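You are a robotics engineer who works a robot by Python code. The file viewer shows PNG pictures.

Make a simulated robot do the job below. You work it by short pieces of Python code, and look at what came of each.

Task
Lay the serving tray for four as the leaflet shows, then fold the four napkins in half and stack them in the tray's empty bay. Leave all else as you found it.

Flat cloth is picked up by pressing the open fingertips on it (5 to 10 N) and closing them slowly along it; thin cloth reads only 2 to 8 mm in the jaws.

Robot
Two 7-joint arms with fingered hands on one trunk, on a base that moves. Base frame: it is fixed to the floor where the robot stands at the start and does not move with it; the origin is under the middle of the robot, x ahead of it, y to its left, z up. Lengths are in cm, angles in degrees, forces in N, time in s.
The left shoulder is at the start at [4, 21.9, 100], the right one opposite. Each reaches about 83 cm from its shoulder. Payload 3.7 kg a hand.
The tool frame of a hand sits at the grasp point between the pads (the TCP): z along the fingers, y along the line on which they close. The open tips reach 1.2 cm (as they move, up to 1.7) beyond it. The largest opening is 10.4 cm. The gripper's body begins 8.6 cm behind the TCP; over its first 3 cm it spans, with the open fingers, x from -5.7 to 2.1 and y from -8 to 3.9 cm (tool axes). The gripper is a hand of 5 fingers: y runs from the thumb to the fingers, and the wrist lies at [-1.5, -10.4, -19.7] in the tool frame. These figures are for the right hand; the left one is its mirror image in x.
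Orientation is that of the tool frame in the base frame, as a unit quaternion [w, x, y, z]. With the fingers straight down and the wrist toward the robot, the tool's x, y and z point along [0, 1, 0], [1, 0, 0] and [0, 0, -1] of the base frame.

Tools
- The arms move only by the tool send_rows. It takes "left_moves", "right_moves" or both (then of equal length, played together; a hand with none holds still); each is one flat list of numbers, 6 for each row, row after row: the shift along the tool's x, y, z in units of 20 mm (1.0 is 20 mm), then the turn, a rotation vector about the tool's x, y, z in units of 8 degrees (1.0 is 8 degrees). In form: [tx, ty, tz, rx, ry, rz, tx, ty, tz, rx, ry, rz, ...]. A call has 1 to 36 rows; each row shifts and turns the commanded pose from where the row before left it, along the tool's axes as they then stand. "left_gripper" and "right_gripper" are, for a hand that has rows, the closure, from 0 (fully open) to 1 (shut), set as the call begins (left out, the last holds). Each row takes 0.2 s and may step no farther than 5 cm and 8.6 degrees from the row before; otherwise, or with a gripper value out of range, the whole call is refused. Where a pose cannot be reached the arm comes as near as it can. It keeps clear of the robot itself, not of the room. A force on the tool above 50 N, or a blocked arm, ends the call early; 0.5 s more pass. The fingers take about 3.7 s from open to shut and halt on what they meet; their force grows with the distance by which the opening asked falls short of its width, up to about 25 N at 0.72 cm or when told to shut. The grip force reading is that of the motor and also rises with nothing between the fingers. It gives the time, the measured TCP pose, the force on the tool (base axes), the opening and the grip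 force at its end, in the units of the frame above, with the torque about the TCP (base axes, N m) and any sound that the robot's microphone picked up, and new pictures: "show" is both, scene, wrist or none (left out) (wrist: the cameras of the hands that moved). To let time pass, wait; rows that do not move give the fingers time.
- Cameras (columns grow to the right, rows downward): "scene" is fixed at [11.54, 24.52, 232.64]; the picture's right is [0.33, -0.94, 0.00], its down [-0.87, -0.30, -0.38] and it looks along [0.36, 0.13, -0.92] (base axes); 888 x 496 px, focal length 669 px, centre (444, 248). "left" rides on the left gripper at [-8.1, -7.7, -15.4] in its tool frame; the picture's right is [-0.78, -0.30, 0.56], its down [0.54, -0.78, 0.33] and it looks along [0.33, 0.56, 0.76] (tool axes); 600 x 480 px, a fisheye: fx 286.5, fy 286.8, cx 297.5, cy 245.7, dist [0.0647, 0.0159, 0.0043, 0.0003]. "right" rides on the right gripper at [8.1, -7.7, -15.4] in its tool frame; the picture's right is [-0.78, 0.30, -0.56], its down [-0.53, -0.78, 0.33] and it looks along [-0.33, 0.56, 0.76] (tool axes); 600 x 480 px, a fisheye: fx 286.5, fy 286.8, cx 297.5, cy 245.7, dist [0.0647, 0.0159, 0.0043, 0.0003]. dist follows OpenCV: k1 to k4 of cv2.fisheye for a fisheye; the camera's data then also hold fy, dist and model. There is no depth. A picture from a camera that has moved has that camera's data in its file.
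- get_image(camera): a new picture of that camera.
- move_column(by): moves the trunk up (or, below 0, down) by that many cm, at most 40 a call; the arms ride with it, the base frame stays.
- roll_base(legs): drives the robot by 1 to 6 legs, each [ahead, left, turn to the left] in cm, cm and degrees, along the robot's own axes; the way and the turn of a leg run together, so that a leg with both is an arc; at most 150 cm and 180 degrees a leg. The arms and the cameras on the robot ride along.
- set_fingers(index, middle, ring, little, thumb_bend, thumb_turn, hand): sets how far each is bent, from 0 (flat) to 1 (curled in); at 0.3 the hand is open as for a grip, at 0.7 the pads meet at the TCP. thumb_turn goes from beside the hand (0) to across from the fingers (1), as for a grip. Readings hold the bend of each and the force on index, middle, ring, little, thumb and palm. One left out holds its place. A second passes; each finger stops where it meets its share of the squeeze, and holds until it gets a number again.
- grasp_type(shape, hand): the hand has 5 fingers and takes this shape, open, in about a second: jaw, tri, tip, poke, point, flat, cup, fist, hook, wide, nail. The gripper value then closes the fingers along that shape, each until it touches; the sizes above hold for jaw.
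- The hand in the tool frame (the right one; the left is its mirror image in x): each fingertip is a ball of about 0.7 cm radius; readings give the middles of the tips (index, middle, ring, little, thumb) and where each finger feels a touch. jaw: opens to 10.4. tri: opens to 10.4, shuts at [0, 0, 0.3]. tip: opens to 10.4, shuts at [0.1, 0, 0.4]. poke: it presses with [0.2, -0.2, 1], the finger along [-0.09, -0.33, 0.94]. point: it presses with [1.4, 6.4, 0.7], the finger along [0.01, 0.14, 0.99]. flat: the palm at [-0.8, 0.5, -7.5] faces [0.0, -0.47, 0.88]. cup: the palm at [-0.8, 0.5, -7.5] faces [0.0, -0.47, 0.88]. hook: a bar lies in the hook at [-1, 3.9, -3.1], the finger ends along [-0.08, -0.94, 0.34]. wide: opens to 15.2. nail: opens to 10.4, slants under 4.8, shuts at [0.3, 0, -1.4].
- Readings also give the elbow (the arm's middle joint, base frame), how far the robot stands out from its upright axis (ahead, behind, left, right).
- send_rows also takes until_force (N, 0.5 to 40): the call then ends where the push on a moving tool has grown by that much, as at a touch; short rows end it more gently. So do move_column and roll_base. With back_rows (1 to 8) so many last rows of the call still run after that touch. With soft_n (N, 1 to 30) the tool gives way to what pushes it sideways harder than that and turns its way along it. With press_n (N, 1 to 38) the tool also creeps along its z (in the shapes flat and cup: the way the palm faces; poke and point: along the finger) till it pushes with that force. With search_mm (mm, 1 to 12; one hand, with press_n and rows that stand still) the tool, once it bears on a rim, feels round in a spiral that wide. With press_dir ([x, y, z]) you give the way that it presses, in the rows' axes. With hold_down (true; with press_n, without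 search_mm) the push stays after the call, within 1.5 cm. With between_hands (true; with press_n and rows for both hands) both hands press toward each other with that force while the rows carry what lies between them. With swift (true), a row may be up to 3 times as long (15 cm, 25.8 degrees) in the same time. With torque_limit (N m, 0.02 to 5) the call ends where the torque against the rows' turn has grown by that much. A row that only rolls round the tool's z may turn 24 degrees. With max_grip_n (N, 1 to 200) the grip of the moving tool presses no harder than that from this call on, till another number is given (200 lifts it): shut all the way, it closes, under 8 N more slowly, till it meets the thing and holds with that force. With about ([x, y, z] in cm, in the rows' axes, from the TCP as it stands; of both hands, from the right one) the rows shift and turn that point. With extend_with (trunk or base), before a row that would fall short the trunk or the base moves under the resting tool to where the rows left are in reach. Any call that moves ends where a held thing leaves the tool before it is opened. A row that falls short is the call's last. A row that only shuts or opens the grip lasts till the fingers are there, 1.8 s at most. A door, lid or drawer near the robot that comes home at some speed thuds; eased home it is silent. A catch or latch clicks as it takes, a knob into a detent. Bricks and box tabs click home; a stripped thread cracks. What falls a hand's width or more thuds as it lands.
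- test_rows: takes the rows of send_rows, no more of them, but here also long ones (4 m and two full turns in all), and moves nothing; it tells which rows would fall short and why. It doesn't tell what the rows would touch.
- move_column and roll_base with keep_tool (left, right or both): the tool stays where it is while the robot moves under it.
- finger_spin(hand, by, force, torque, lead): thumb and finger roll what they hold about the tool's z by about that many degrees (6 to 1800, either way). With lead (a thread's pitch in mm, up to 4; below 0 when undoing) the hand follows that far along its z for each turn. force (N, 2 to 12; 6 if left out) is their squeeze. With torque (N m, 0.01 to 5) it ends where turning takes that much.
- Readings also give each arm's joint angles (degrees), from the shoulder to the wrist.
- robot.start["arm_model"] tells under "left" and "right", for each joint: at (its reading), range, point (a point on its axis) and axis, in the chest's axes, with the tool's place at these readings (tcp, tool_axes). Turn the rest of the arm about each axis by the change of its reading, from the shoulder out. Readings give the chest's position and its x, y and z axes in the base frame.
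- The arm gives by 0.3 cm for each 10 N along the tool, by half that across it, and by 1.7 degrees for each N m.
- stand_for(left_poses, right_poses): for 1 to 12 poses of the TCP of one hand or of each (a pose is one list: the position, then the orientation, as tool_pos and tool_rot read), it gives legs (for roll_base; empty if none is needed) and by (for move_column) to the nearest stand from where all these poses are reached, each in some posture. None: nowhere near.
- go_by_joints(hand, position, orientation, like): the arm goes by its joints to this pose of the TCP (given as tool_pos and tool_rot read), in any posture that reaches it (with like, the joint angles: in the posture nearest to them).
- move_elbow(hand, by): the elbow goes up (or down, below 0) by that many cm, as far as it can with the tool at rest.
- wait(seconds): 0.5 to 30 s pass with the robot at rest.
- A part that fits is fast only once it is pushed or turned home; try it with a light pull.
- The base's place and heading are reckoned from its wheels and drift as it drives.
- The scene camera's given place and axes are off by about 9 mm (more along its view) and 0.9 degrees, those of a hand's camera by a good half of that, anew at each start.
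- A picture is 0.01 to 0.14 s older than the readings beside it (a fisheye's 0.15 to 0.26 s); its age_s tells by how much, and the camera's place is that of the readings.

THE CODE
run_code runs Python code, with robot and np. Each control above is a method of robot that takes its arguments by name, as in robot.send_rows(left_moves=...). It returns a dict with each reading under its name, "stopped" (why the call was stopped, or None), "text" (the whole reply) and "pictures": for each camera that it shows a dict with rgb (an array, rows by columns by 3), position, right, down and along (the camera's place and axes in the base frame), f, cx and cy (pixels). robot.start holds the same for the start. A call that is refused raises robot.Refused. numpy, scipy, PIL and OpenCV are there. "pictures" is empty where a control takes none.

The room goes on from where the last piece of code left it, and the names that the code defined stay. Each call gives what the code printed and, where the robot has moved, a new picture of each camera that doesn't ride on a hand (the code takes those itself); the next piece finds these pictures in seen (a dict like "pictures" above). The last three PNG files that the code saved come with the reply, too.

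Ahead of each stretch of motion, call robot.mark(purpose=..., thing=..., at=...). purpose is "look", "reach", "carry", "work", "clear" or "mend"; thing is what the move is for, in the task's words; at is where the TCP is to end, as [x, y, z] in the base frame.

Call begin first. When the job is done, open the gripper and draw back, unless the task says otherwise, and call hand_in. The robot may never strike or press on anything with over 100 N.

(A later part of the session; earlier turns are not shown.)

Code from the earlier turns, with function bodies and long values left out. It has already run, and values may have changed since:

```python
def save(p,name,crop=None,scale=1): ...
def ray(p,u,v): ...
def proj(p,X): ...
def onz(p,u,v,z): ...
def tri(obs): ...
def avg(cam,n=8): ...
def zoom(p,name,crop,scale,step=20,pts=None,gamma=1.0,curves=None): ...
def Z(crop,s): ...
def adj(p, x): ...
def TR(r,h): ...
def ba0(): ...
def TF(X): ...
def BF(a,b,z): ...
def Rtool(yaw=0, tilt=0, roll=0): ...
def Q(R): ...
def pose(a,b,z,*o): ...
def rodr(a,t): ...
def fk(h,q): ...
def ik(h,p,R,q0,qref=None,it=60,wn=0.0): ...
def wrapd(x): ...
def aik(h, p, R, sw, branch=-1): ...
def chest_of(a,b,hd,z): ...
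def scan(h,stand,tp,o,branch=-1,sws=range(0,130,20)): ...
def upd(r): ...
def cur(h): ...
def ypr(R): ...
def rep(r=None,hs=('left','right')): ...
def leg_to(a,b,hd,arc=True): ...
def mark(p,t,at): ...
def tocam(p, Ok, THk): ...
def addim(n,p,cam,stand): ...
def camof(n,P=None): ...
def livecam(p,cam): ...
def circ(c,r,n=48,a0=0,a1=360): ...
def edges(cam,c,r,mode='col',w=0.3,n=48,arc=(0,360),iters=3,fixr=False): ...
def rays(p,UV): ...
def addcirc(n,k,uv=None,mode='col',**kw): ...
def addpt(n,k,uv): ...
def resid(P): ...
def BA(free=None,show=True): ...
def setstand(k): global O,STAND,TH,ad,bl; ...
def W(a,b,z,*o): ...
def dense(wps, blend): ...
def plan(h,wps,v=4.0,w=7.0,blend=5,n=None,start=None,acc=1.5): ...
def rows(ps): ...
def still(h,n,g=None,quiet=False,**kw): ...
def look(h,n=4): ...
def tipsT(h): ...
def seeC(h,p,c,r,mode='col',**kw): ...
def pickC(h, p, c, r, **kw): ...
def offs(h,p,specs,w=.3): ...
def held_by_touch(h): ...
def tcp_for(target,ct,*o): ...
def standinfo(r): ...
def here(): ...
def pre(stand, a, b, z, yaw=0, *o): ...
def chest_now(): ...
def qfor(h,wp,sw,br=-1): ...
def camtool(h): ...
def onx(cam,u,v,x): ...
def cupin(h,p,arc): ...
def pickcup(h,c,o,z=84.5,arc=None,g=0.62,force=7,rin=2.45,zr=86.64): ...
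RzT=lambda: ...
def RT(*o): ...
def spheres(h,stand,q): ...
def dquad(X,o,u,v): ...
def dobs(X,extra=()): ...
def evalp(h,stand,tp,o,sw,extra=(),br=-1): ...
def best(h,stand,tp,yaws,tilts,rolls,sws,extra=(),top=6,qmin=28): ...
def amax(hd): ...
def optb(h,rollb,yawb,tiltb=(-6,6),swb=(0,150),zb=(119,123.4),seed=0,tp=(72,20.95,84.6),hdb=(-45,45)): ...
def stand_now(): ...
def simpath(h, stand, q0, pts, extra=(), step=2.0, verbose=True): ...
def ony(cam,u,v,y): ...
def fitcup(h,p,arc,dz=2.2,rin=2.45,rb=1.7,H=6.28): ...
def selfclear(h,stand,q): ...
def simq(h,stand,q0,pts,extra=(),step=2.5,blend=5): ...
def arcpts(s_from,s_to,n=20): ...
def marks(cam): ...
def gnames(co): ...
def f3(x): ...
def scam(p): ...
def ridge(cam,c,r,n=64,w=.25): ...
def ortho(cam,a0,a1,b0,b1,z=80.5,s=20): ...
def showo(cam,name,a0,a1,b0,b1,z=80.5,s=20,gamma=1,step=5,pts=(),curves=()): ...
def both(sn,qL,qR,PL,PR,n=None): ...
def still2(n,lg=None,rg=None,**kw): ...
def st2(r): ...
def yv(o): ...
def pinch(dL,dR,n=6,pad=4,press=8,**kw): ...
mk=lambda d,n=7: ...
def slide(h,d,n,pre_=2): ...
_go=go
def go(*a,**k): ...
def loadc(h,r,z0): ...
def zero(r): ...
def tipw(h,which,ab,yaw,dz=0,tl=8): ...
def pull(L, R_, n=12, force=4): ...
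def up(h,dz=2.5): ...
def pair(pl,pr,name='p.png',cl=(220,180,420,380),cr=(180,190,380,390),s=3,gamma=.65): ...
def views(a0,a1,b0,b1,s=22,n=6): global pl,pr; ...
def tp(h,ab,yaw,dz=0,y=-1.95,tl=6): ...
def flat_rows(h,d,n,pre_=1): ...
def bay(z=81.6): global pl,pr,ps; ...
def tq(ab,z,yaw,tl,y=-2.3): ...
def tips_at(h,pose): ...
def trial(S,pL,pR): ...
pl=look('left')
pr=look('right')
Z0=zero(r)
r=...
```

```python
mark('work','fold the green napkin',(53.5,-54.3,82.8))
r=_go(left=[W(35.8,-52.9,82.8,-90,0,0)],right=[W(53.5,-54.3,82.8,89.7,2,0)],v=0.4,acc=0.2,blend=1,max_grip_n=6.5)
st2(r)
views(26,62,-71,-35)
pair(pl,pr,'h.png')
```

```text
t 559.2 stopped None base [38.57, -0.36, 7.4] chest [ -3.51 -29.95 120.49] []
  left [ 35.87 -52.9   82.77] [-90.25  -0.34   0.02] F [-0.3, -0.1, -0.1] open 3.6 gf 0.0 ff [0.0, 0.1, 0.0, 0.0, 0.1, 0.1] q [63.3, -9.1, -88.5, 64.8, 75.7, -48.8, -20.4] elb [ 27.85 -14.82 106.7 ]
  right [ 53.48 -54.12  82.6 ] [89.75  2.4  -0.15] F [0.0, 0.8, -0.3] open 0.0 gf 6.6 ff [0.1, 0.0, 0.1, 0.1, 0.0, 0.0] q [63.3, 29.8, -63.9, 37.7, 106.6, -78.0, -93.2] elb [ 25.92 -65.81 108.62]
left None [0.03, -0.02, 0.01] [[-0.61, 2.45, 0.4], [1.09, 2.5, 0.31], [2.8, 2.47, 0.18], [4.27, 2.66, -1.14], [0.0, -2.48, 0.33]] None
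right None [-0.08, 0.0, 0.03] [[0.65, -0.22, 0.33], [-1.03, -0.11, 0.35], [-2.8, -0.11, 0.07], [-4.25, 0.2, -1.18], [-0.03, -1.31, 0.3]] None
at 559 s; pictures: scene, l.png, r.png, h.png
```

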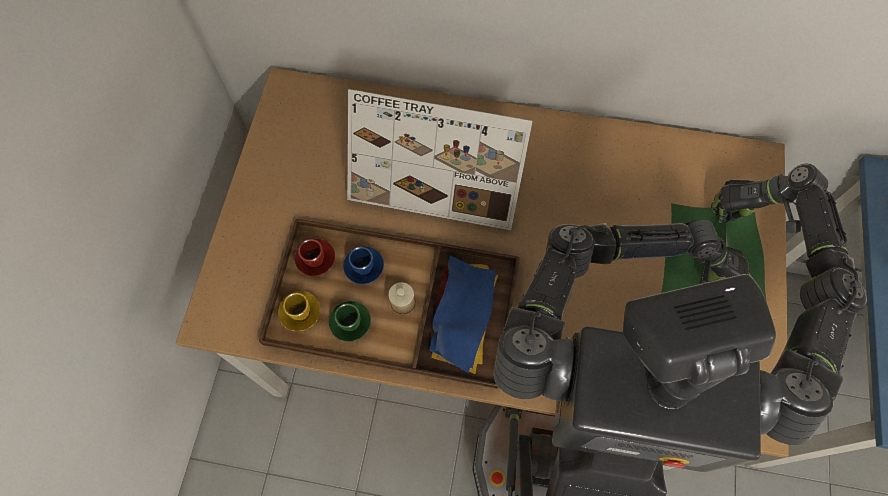

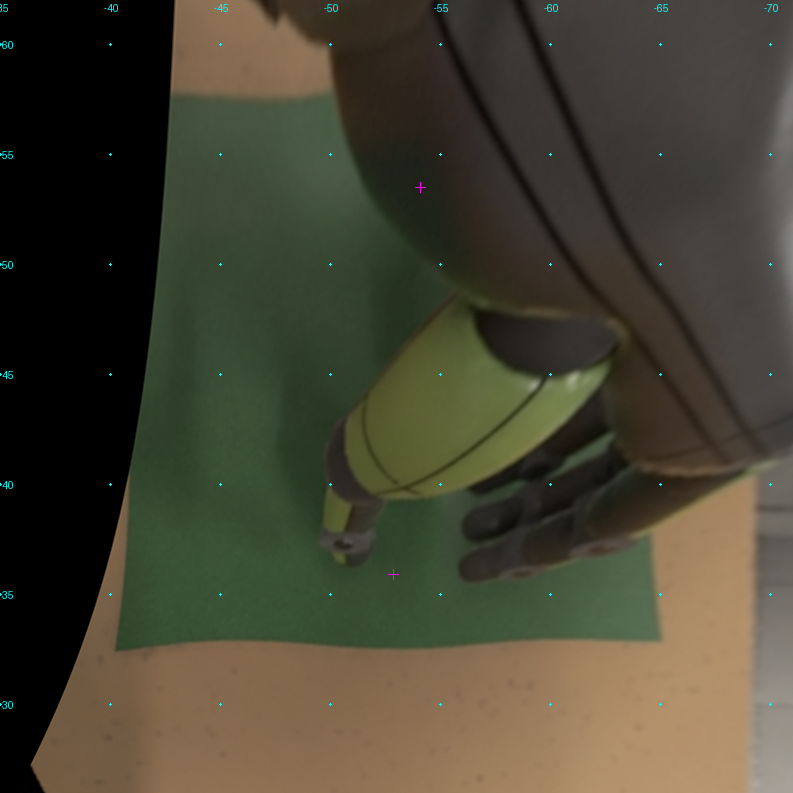

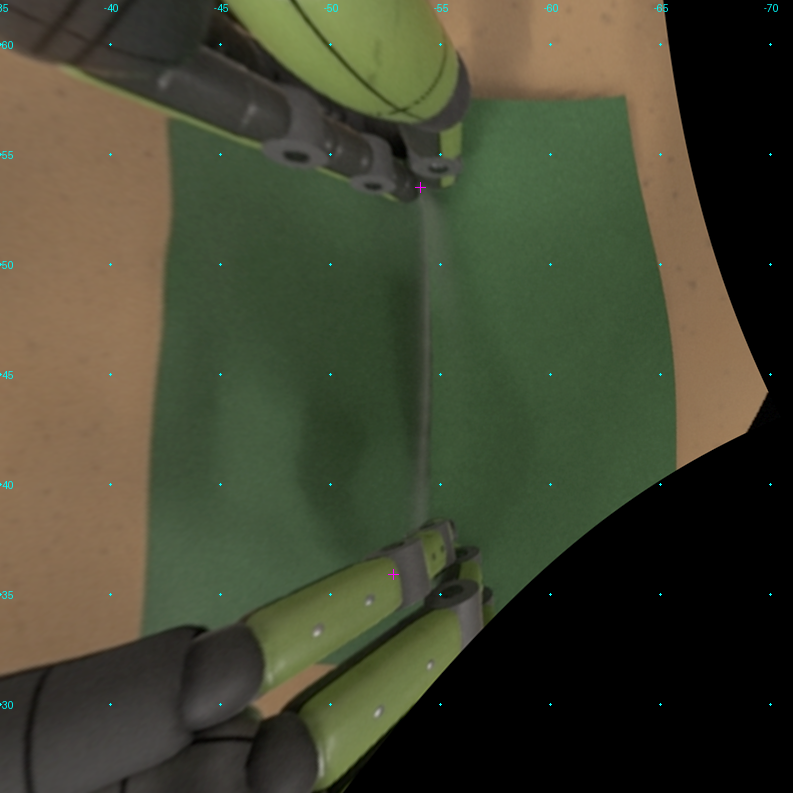

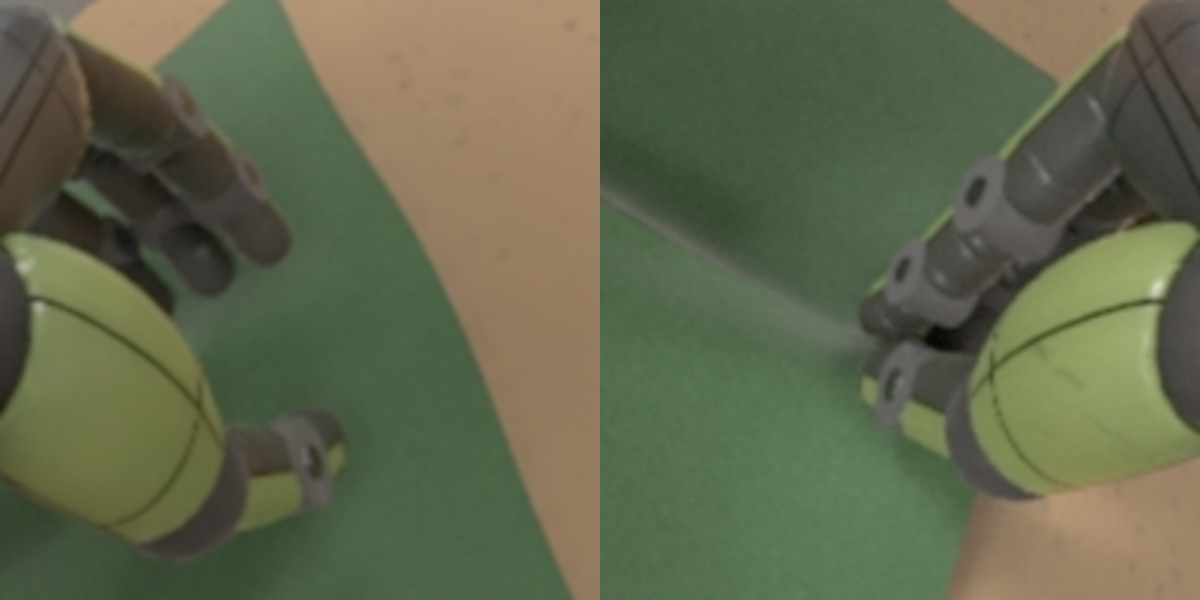

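```python
r=_go(left=[W(35.8,-52.9,83.2,-90,0,0)],right=[W(53.3,-54.0,85.0,89.7,2,0)],lg=.54,v=0.4,acc=0.2,blend=1,max_grip_n=6.5)
st2(r)
views(26,62,-71,-35)
pair(pl,pr,'h.png')
```

```text
t 561.2 stopped None base [38.57, -0.36, 7.4] chest [ -3.53 -29.97 120.49] []
  left [ 35.78 -52.84  83.24] [-89.68   0.11  -0.12] F [0.1, -0.1, -0.2] open 4.72 gf 0.0 ff [0.0, 0.0, 0.1, 0.0, 0.0, 0.0] q [63.6, -8.5, -88.4, 66.2, 75.0, -48.7, -18.8] elb [ 27.99 -14.44 106.79]
  right [ 53.26 -54.1   84.93] [89.64  1.94 -0.12] F [0.1, 0.7, -0.4] open 0.0 gf 6.7 ff [0.0, 0.1, 0.1, 0.0, 0.0, 0.0] q [64.2, 32.4, -63.6, 43.8, 105.9, -78.7, -88.6] elb [ 25.44 -67.17 109.3 ]
left None [0.04, 0.05, -0.02] [[-0.57, 3.12, 0.43], [1.11, 3.15, 0.29], [2.73, 3.15, 0.12], [4.34, 3.3, -1.18], [0.02, -3.06, 0.32]] None
right None [-0.06, 0.02, 0.05] [[0.65, -0.22, 0.33], [-1.03, -0.11, 0.35], [-2.8, -0.11, 0.07], [-4.25, 0.2, -1.18], [-0.03, -1.31, 0.3]] None
at 561 s; pictures: scene, l.png, r.png, h.png
```

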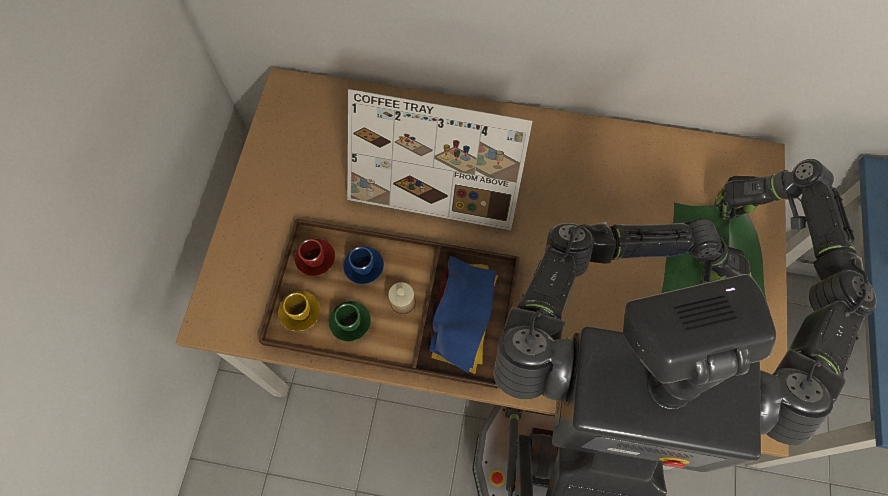

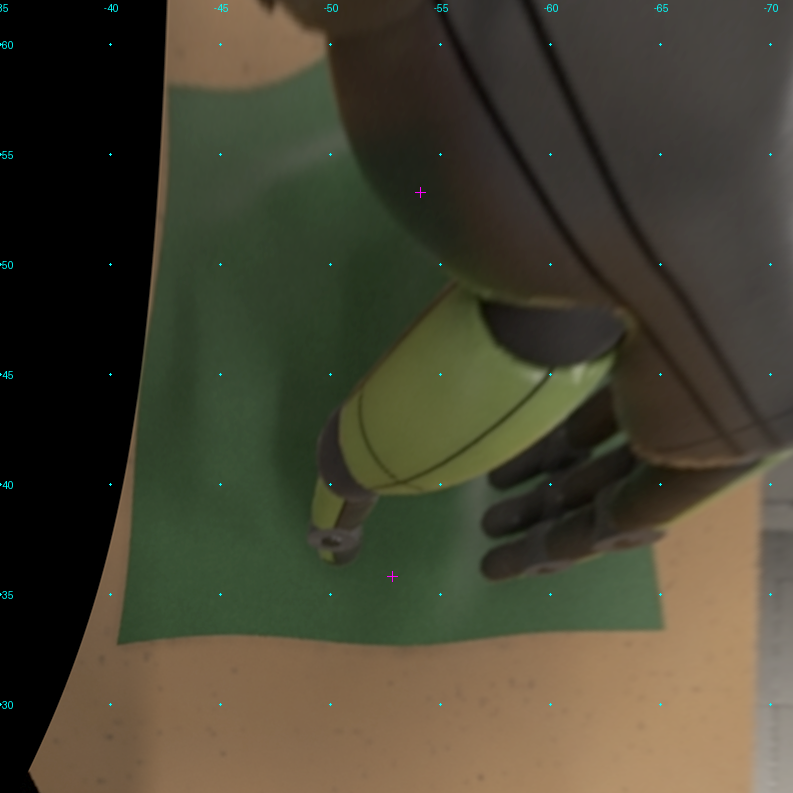

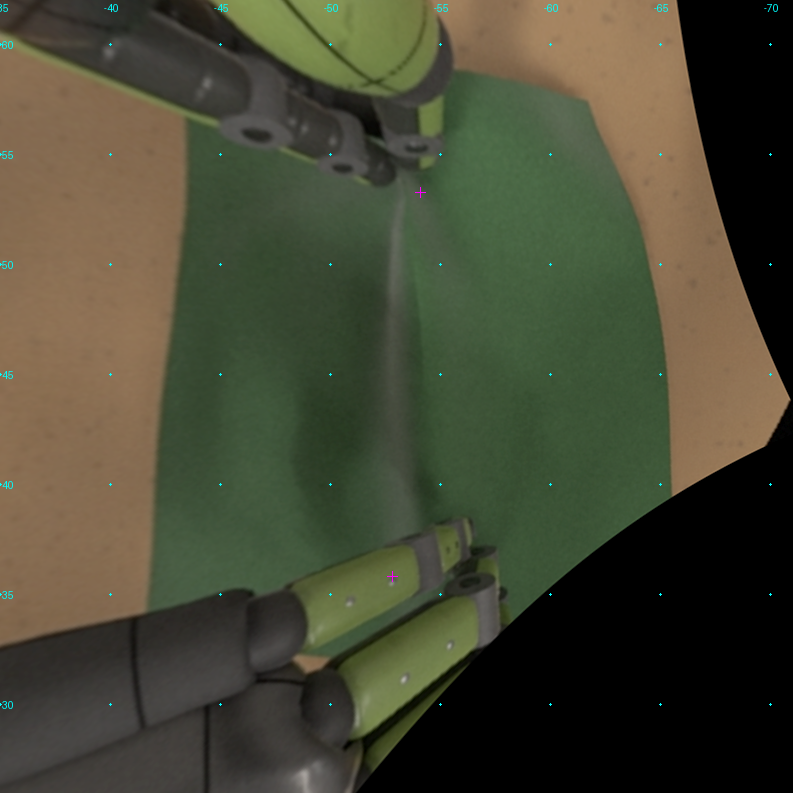

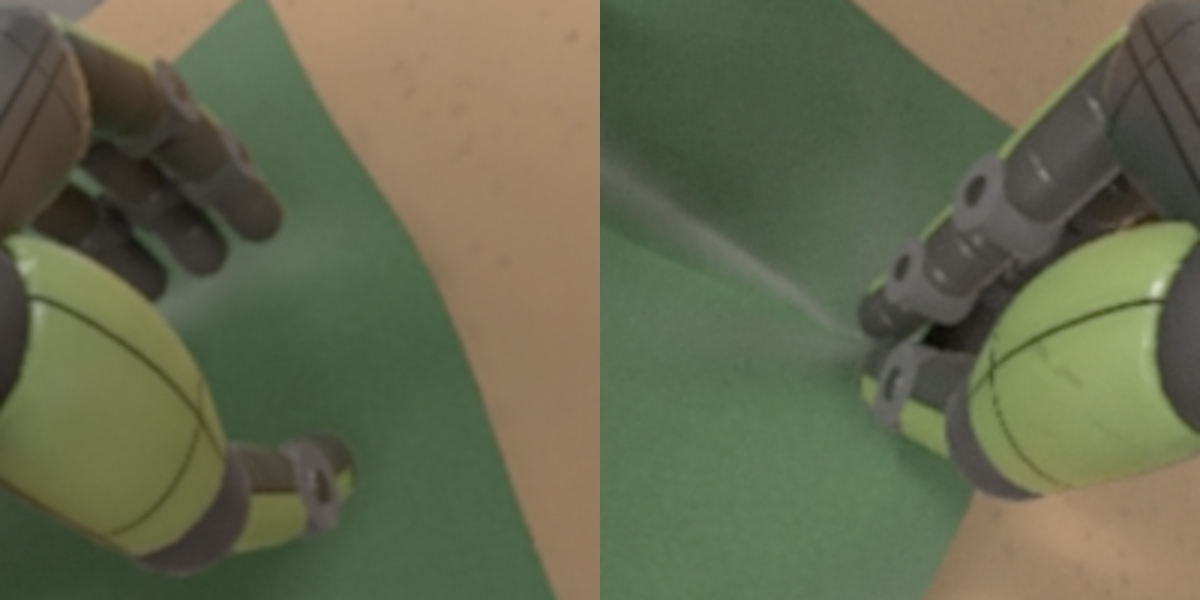

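```python
mark('reach','green napkin',(36.1,-53.2,81.4))
r=_go(left=[W(36.1,-53.2,83.0,-90,0,0)],right=[W(53.1,-53.0,85.8,89.7,2,0)],lg=.51,v=0.5,acc=0.2,blend=1,max_grip_n=6.5)
st2(r)
views(26,62,-71,-35)
pair(pl,pr,'h.png')
```

```text
t 562.6 stopped None base [38.57, -0.36, 7.4] chest [ -3.51 -29.96 120.49] []
  left [ 36.11 -53.18  82.95] [-90.14  -0.01  -0.11] F [0.0, 0.2, 0.0] open 5.04 gf 0.0 ff [0.0, 0.1, 0.0, 0.0, 0.1, 0.0] q [63.3, -9.6, -88.0, 63.7, 76.2, -48.9, -21.3] elb [ 27.81 -15.13 106.72]
  right [ 53.16 -52.95  85.84] [89.75  1.94 -0.24] F [0.1, 0.5, -0.5] open 0.0 gf 6.4 ff [0.0, 0.0, 0.0, 0.1, 0.0, 0.1] q [64.2, 33.1, -63.5, 47.5, 105.4, -78.1, -85.4] elb [ 25.3  -67.43 109.41]
left None [0.01, 0.03, -0.01] [[-0.58, 3.28, 0.44], [1.1, 3.27, 0.35], [2.76, 3.31, 0.1], [4.29, 3.54, -1.18], [0.06, -3.27, 0.29]] None
right None [-0.04, 0.01, 0.03] [[0.65, -0.22, 0.33], [-1.03, -0.11, 0.35], [-2.8, -0.11, 0.07], [-4.25, 0.2, -1.18], [-0.03, -1.31, 0.3]] None
at 563 s; pictures: scene, l.png, r.png, h.png
```

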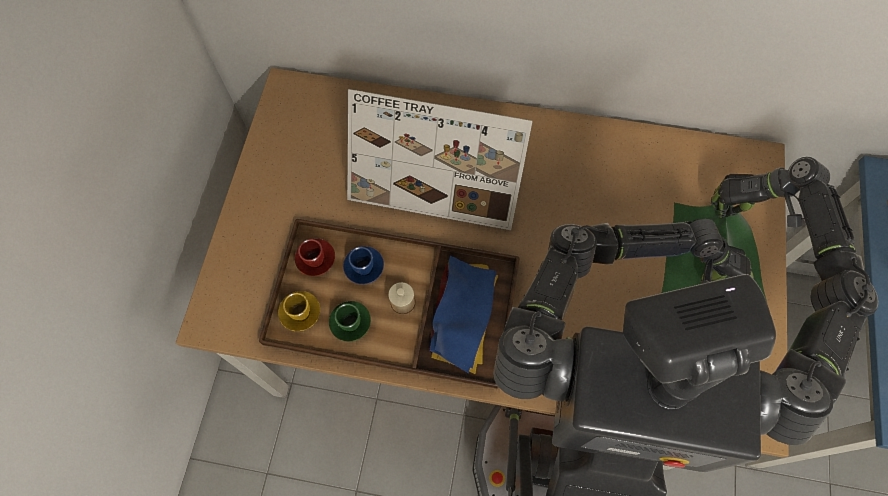

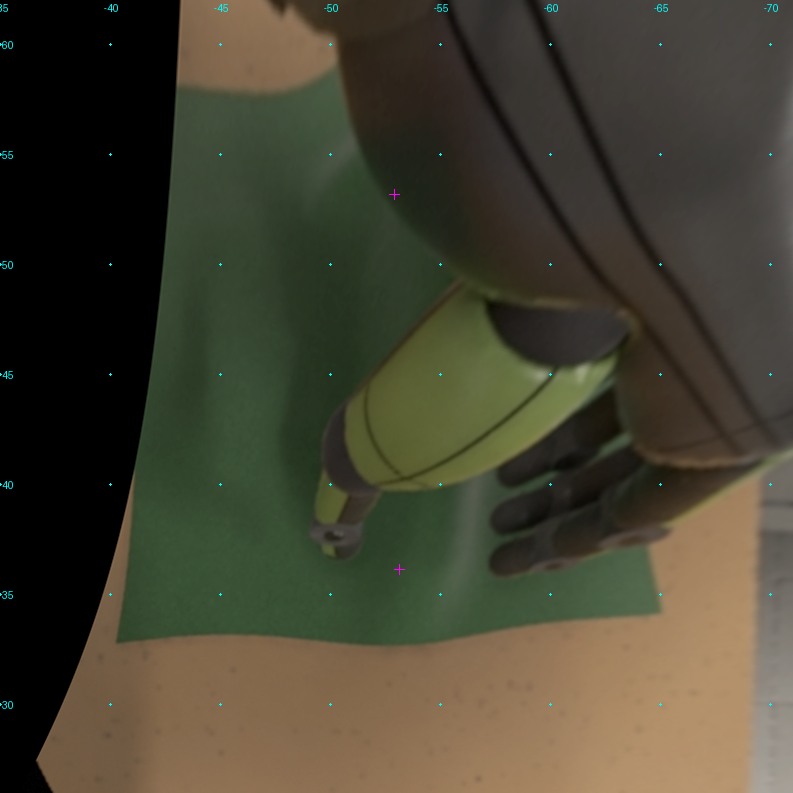

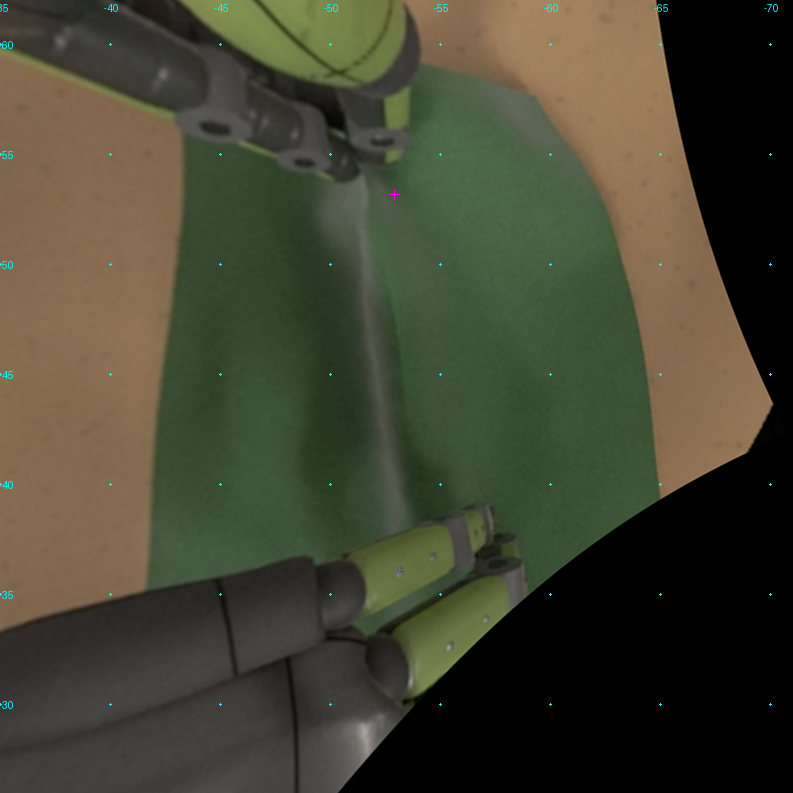

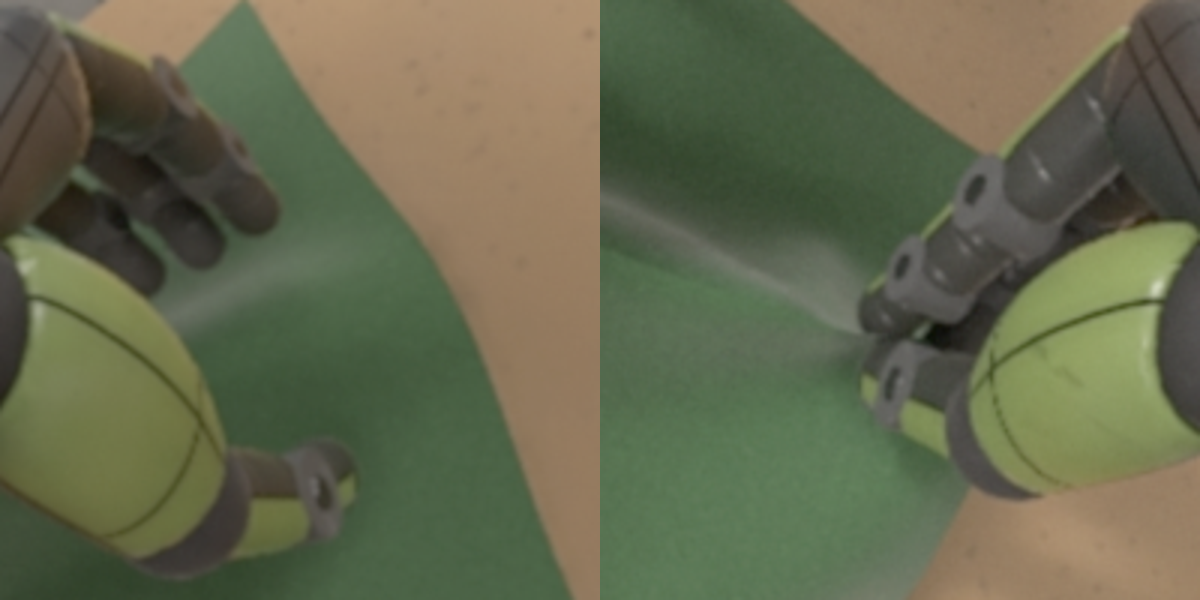

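```python
r=_go(left=[W(36.4,-53.0,81.65,-90,-.5,0)],v=0.8,acc=0.4,blend=1,pad=1,max_grip_n=7.5)
ZL=zero(r)
r=upd(robot.send_rows(left_moves=[0.]*24,press_n=6,max_grip_n=7.5))
rep(r,['left']);print(loadc('left',r,ZL));st2(r)
views(26,62,-71,-35)
pair(pl,pr,'h.png')
```

```text
t 563.7 stopped None base [38.57, -0.36, 7.4] chest [ -3.52 -29.97 120.49] []
  left [ 36.42 -53.08  81.68] [-90.25  -0.09   0.35] F [0.1, 0.0, -0.1] open 5.04 gf 0.0 ff [0.0, 0.0, 0.0, 0.1, 0.1, 0.0] q [62.1, -10.1, -88.3, 61.7, 76.0, -47.9, -23.3] elb [ 27.39 -15.28 106.18]
t 565.0 stopped None base [38.57, -0.36, 7.4] chest [ -3.56 -29.95 120.49] []
  left [ 36.39 -53.16  81.32] [-90.25   0.02   0.34] F [0.7, -0.5, 7.0] open 5.14 gf 0.0 ff [0.1, 0.0, 0.0, 0.0, 1.7, 0.0] q [61.6, -10.4, -88.3, 60.9, 76.0, -47.6, -23.9] elb [ 27.26 -15.47 106.01]
(np.float64(-3.616907909760369), array([ 0.58,  0.57, -7.1 ]))
left [None, None, None, None, [-0.36, -3.69, 1.2]] [0.28, 0.07, -0.04] [[-0.56, 3.21, 0.32], [1.1, 3.27, 0.35], [2.76, 3.31, 0.1], [4.29, 3.54, -1.18], [0.06, -3.27, 0.29]] [0.33, -0.06, 3.75]
right None [-0.04, 0.01, 0.04] [[0.65, -0.22, 0.33], [-1.03, -0.11, 0.35], [-2.8, -0.11, 0.07], [-4.25, 0.2, -1.18], [-0.03, -1.31, 0.3]] [0.13, 0.52, -0.48]
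at 565 s; pictures: scene, l.png, r.png, h.png
```

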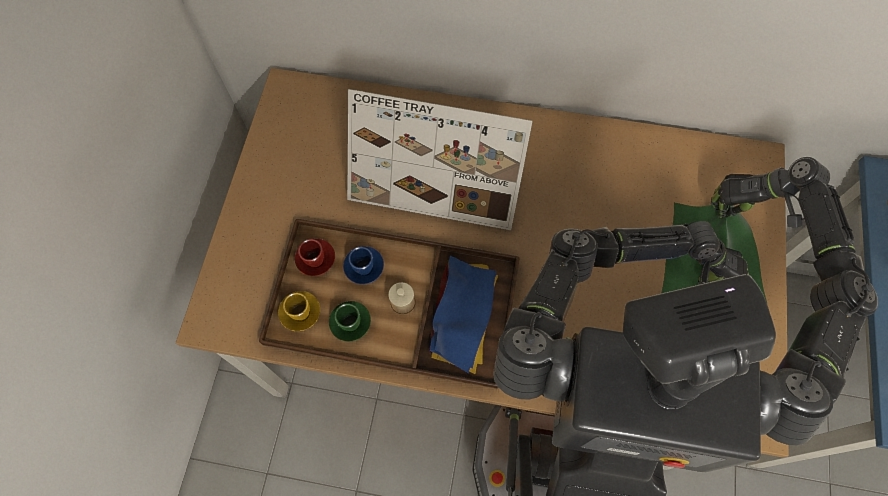

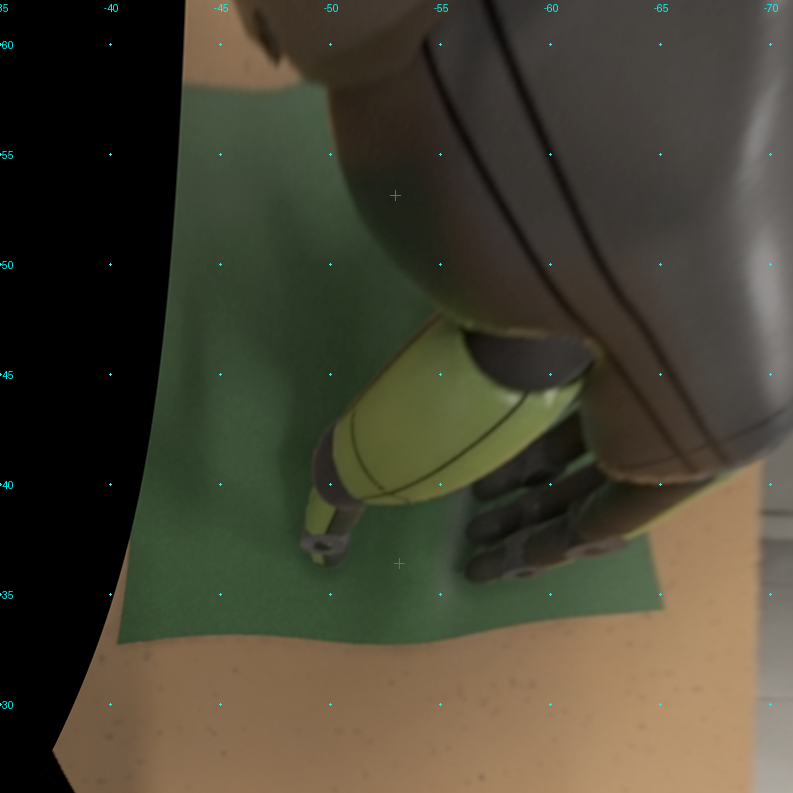

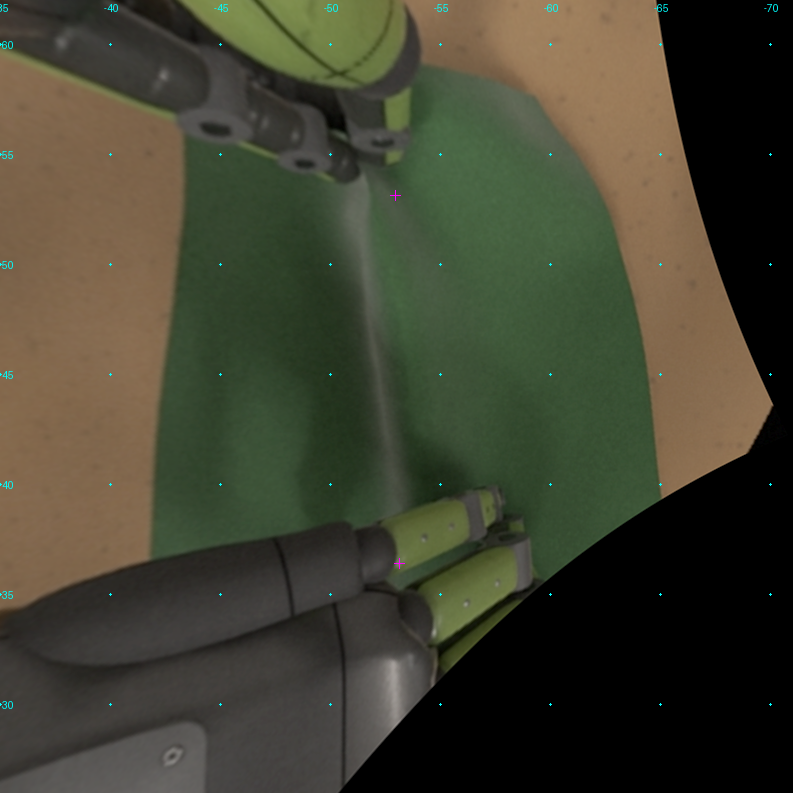

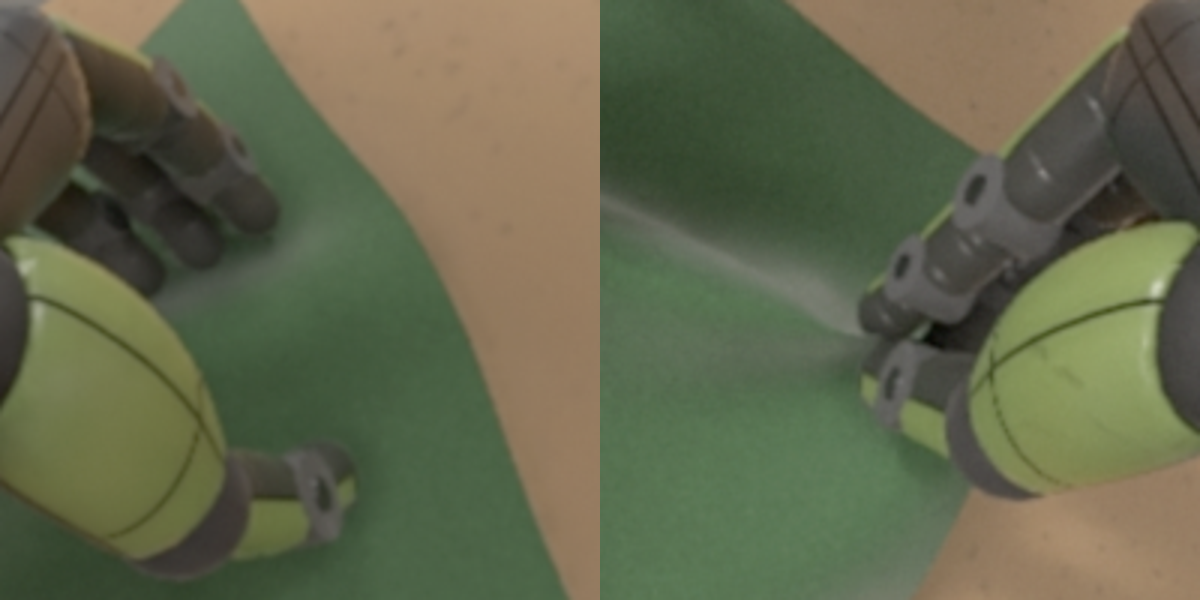

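```python
r=upd(robot.send_rows(left_moves=[0,0,0,.055,0,0]+[0.]*12,press_n=6.5,max_grip_n=7.5))
print(r['stopped'],loadc('left',r,ZL))
if not r['stopped']:
    r=upd(robot.send_rows(left_moves=[0.]*18,left_gripper=.66,press_n=6.5,max_grip_n=7.5))
rep(r,['left']);print(loadc('left',r,ZL));st2(r)
views(26,62,-71,-35)
pair(pl,pr,'h.png')
```

```text
None (np.float64(0.7074751436940109), array([-0.96, -0.27, -5.7 ]))
t 567.8 stopped stopped in row 3 (left hand): the held thing left the tool; the commanded pose is now the measured one base [38.57, -0.36, 7.4] chest [ -3.53 -29.98 120.51] []
  left [ 36.4  -53.37  81.32] [-89.91  -0.1    0.24] F [0.2, -0.7, 1.9] open 3.46 gf 0.0 ff [0.0, 0.0, 0.0, 0.0, 0.3, 0.0] q [61.6, -10.7, -88.2, 60.7, 75.6, -47.6, -23.2] elb [ 27.24 -15.67 105.99]
(np.float64(1.2941437650407837), array([ 0.02,  0.7 , -2.  ]))
left None [0.0, 0.02, -0.01] [[-0.54, 2.58, 0.39], [1.14, 2.43, 0.39], [2.72, 2.52, 0.08], [4.19, 2.75, -1.21], [0.01, -2.46, 0.29]] [0.03, -1.83, 5.93]
right None [-0.08, 0.0, 0.04] [[0.65, -0.22, 0.33], [-1.03, -0.11, 0.35], [-2.8, -0.11, 0.07], [-4.25, 0.2, -1.18], [-0.03, -1.31, 0.3]] [0.01, 0.62, -0.42]
at 568 s; pictures: scene, l.png, r.png, h.png
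```

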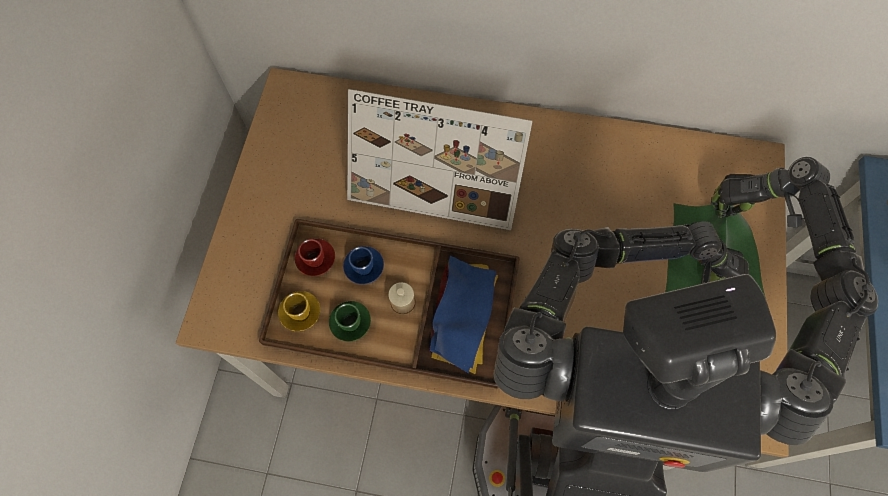

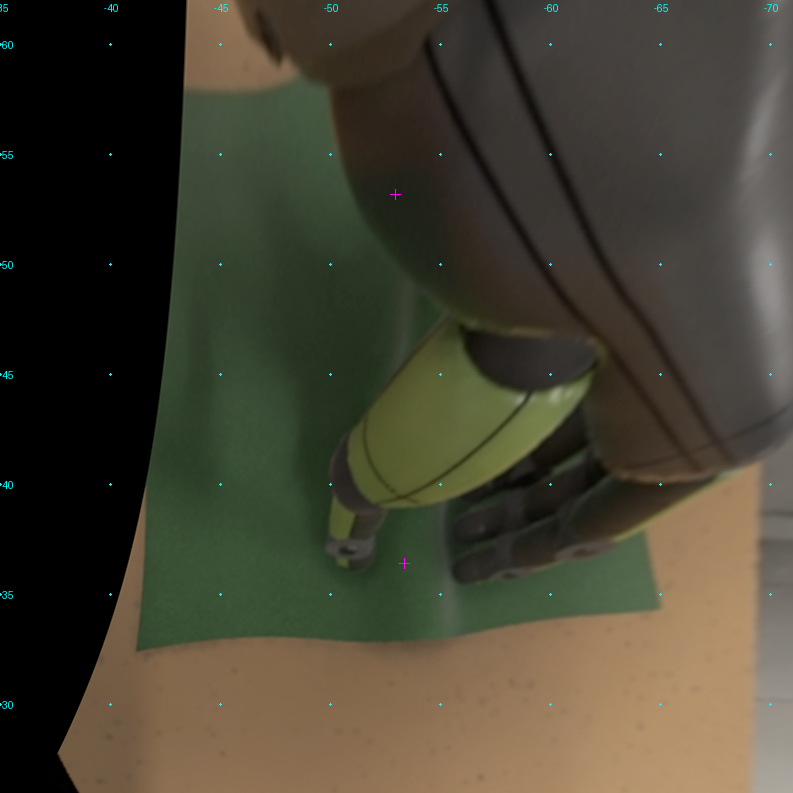

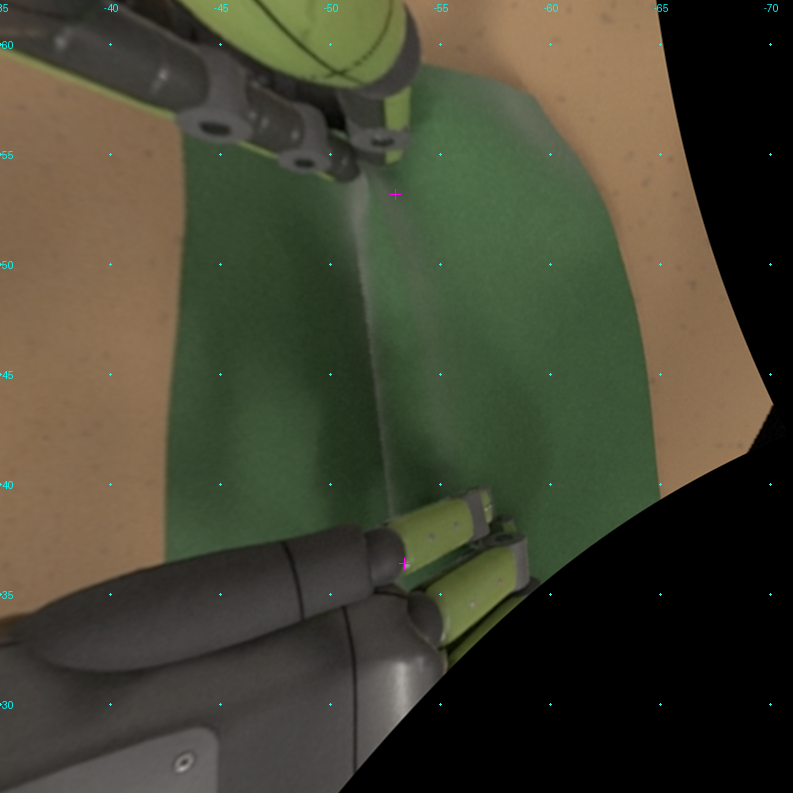

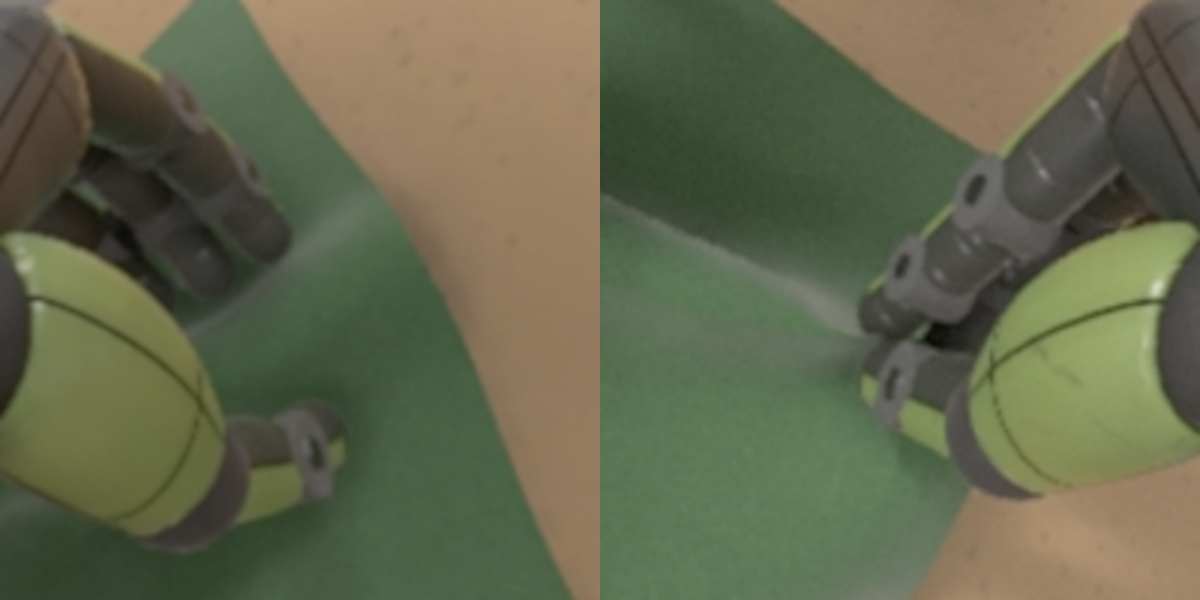

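```python
r=upd(robot.send_rows(left_moves=[0.]*18,press_n=6.5,max_grip_n=7.5))
print(r['stopped'],loadc('left',r,ZL))
if not r['stopped']:
    r=upd(robot.send_rows(left_moves=[0.]*18,left_gripper=.79,press_n=6.5,max_grip_n=7.5))
rep(r,['left']);print(loadc('left',r,ZL));st2(r)
views(26,62,-71,-35)
pair(pl,pr,'h.png')
```

```text
None (np.float64(-0.5694604090637406), array([ 0.13, -0.01, -7.4 ]))
t 570.5 stopped None base [38.57, -0.36, 7.4] chest [ -3.59 -29.99 120.49] []
  left [ 36.36 -53.52  81.25] [-89.91   0.24   0.21] F [0.6, -2.4, 6.4] open 1.85 gf 0.8 ff [0.0, 0.0, 0.1, 0.0, 0.0, 0.1] q [61.3, -10.8, -88.1, 60.3, 75.7, -47.3, -23.7] elb [ 27.1  -15.74 105.9 ]
(np.float64(1.4134565640082144), array([ 0.21,  2.47, -6.49]))
left None [-0.09, 0.05, 0.01] [[-0.64, 1.57, 0.35], [1.06, 1.41, 0.35], [2.69, 1.09, 0.1], [4.29, 1.24, -1.2], [-0.11, -1.25, 0.21]] [0.73, -1.73, 4.72]
right None [-0.09, 0.02, 0.04] [[0.65, -0.22, 0.33], [-1.03, -0.11, 0.35], [-2.8, -0.11, 0.07], [-4.25, 0.2, -1.18], [-0.03, -1.31, 0.3]] [0.0, 0.7, -0.3]
at 570 s; pictures: scene, l.png, r.png, h.png
```

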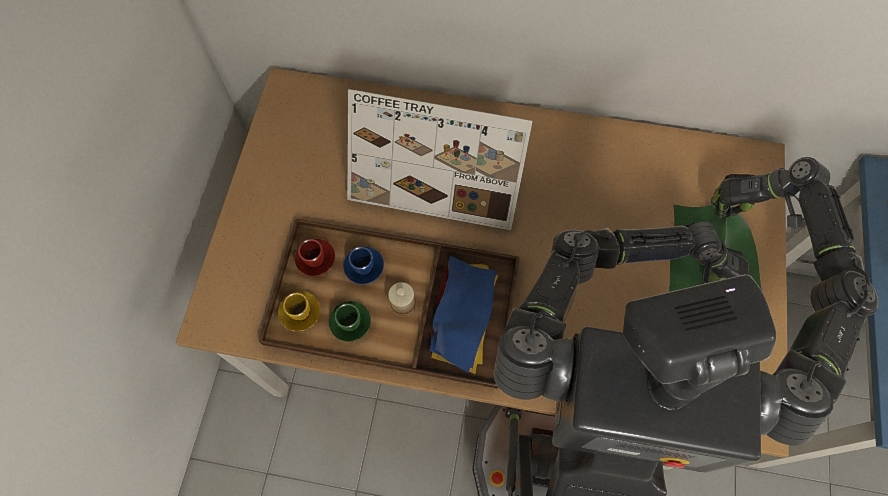

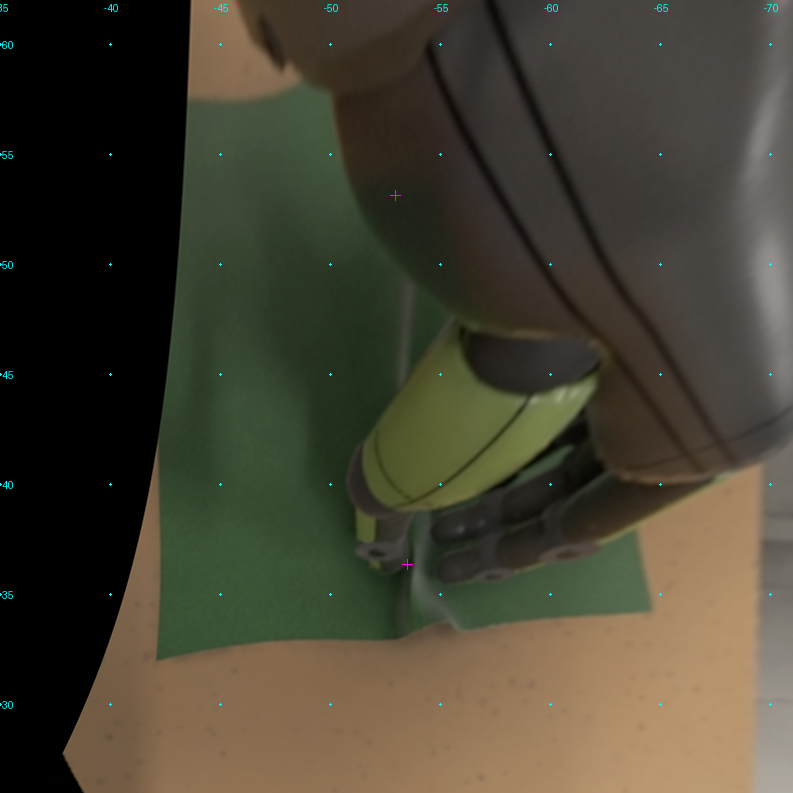

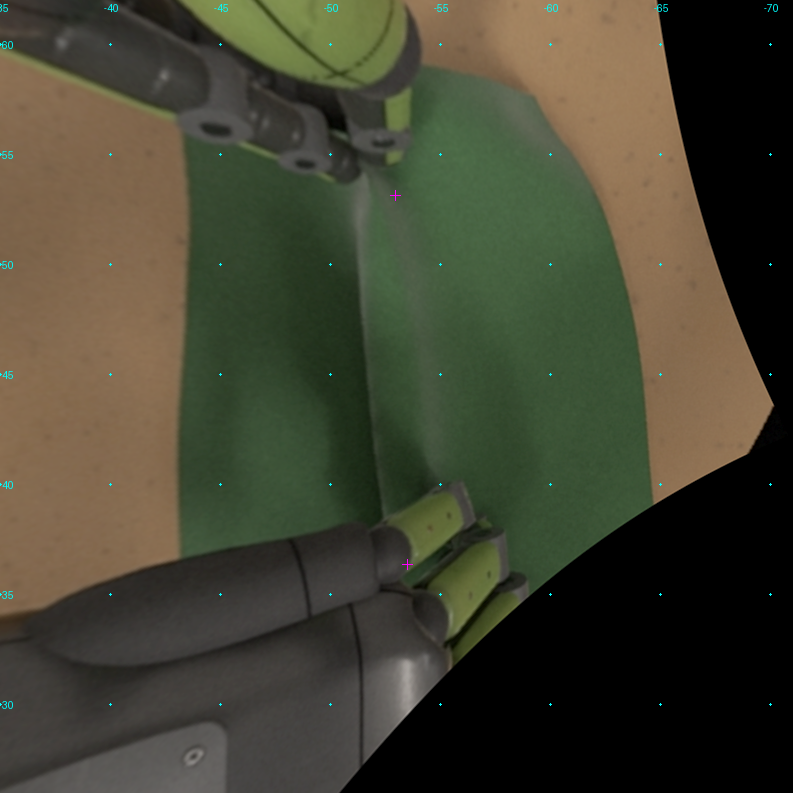

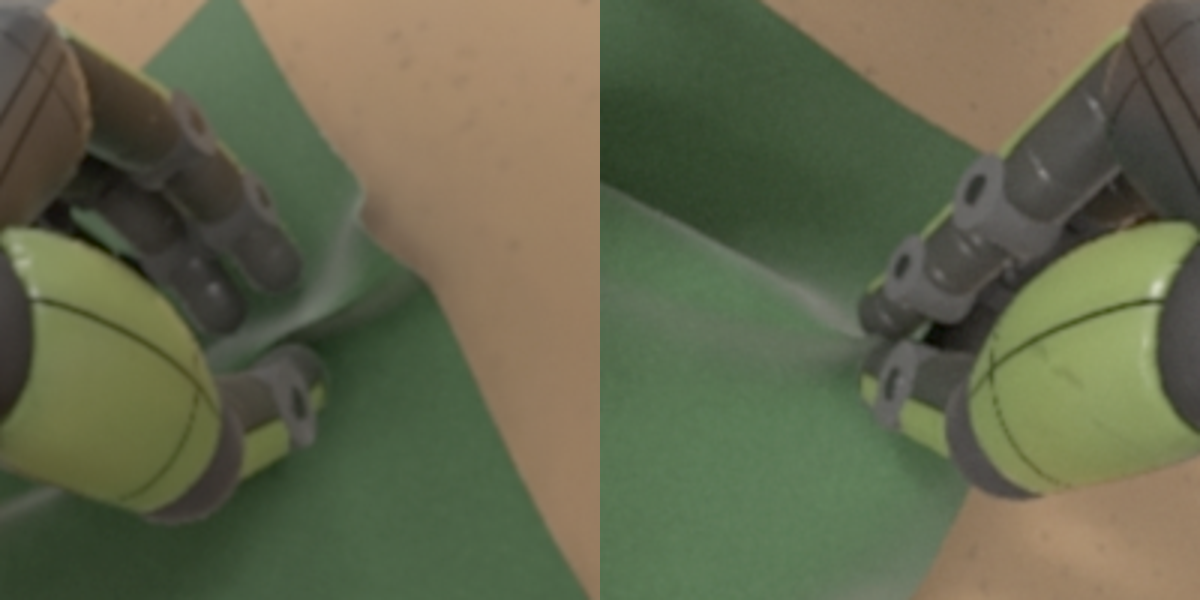

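```python
r=upd(robot.send_rows(left_moves=[0,0,0,-.04,0,0]+[0.]*12,left_gripper=1,press_n=5,max_grip_n=7.5))
rep(r,['left']);print(loadc('left',r,ZL));st2(r)
views(26,62,-71,-35)
pair(pl,pr,'h.png')
```

```text
t 571.6 stopped None base [38.57, -0.36, 7.4] chest [ -3.57 -29.98 120.5 ] []
  left [ 36.37 -53.51  81.27] [-89.91   0.57  -0.04] F [-0.1, -3.2, 5.2] open 1.05 gf 7.3 ff [0.0, 0.0, 0.0, 0.0, 0.0, 0.0] q [61.2, -10.6, -87.9, 60.5, 75.9, -47.2, -23.9] elb [ 27.13 -15.65 105.81]
(np.float64(1.4025703800780795), array([-0.62,  3.2 , -5.27]))
left None [-0.08, 0.05, 0.01] [[-0.63, 1.27, 0.43], [1.1, 1.0, 0.35], [2.74, 0.81, 0.08], [4.3, 1.01, -1.27], [-0.11, -0.5, -0.1]] [0.72, -3.11, 4.83]
right None [-0.1, 0.01, 0.04] [[0.65, -0.22, 0.33], [-1.03, -0.11, 0.35], [-2.8, -0.11, 0.07], [-4.25, 0.2, -1.18], [-0.03, -1.31, 0.3]] [0.04, 0.72, -0.31]
at 572 s; pictures: scene, l.png, r.png, h.png
```

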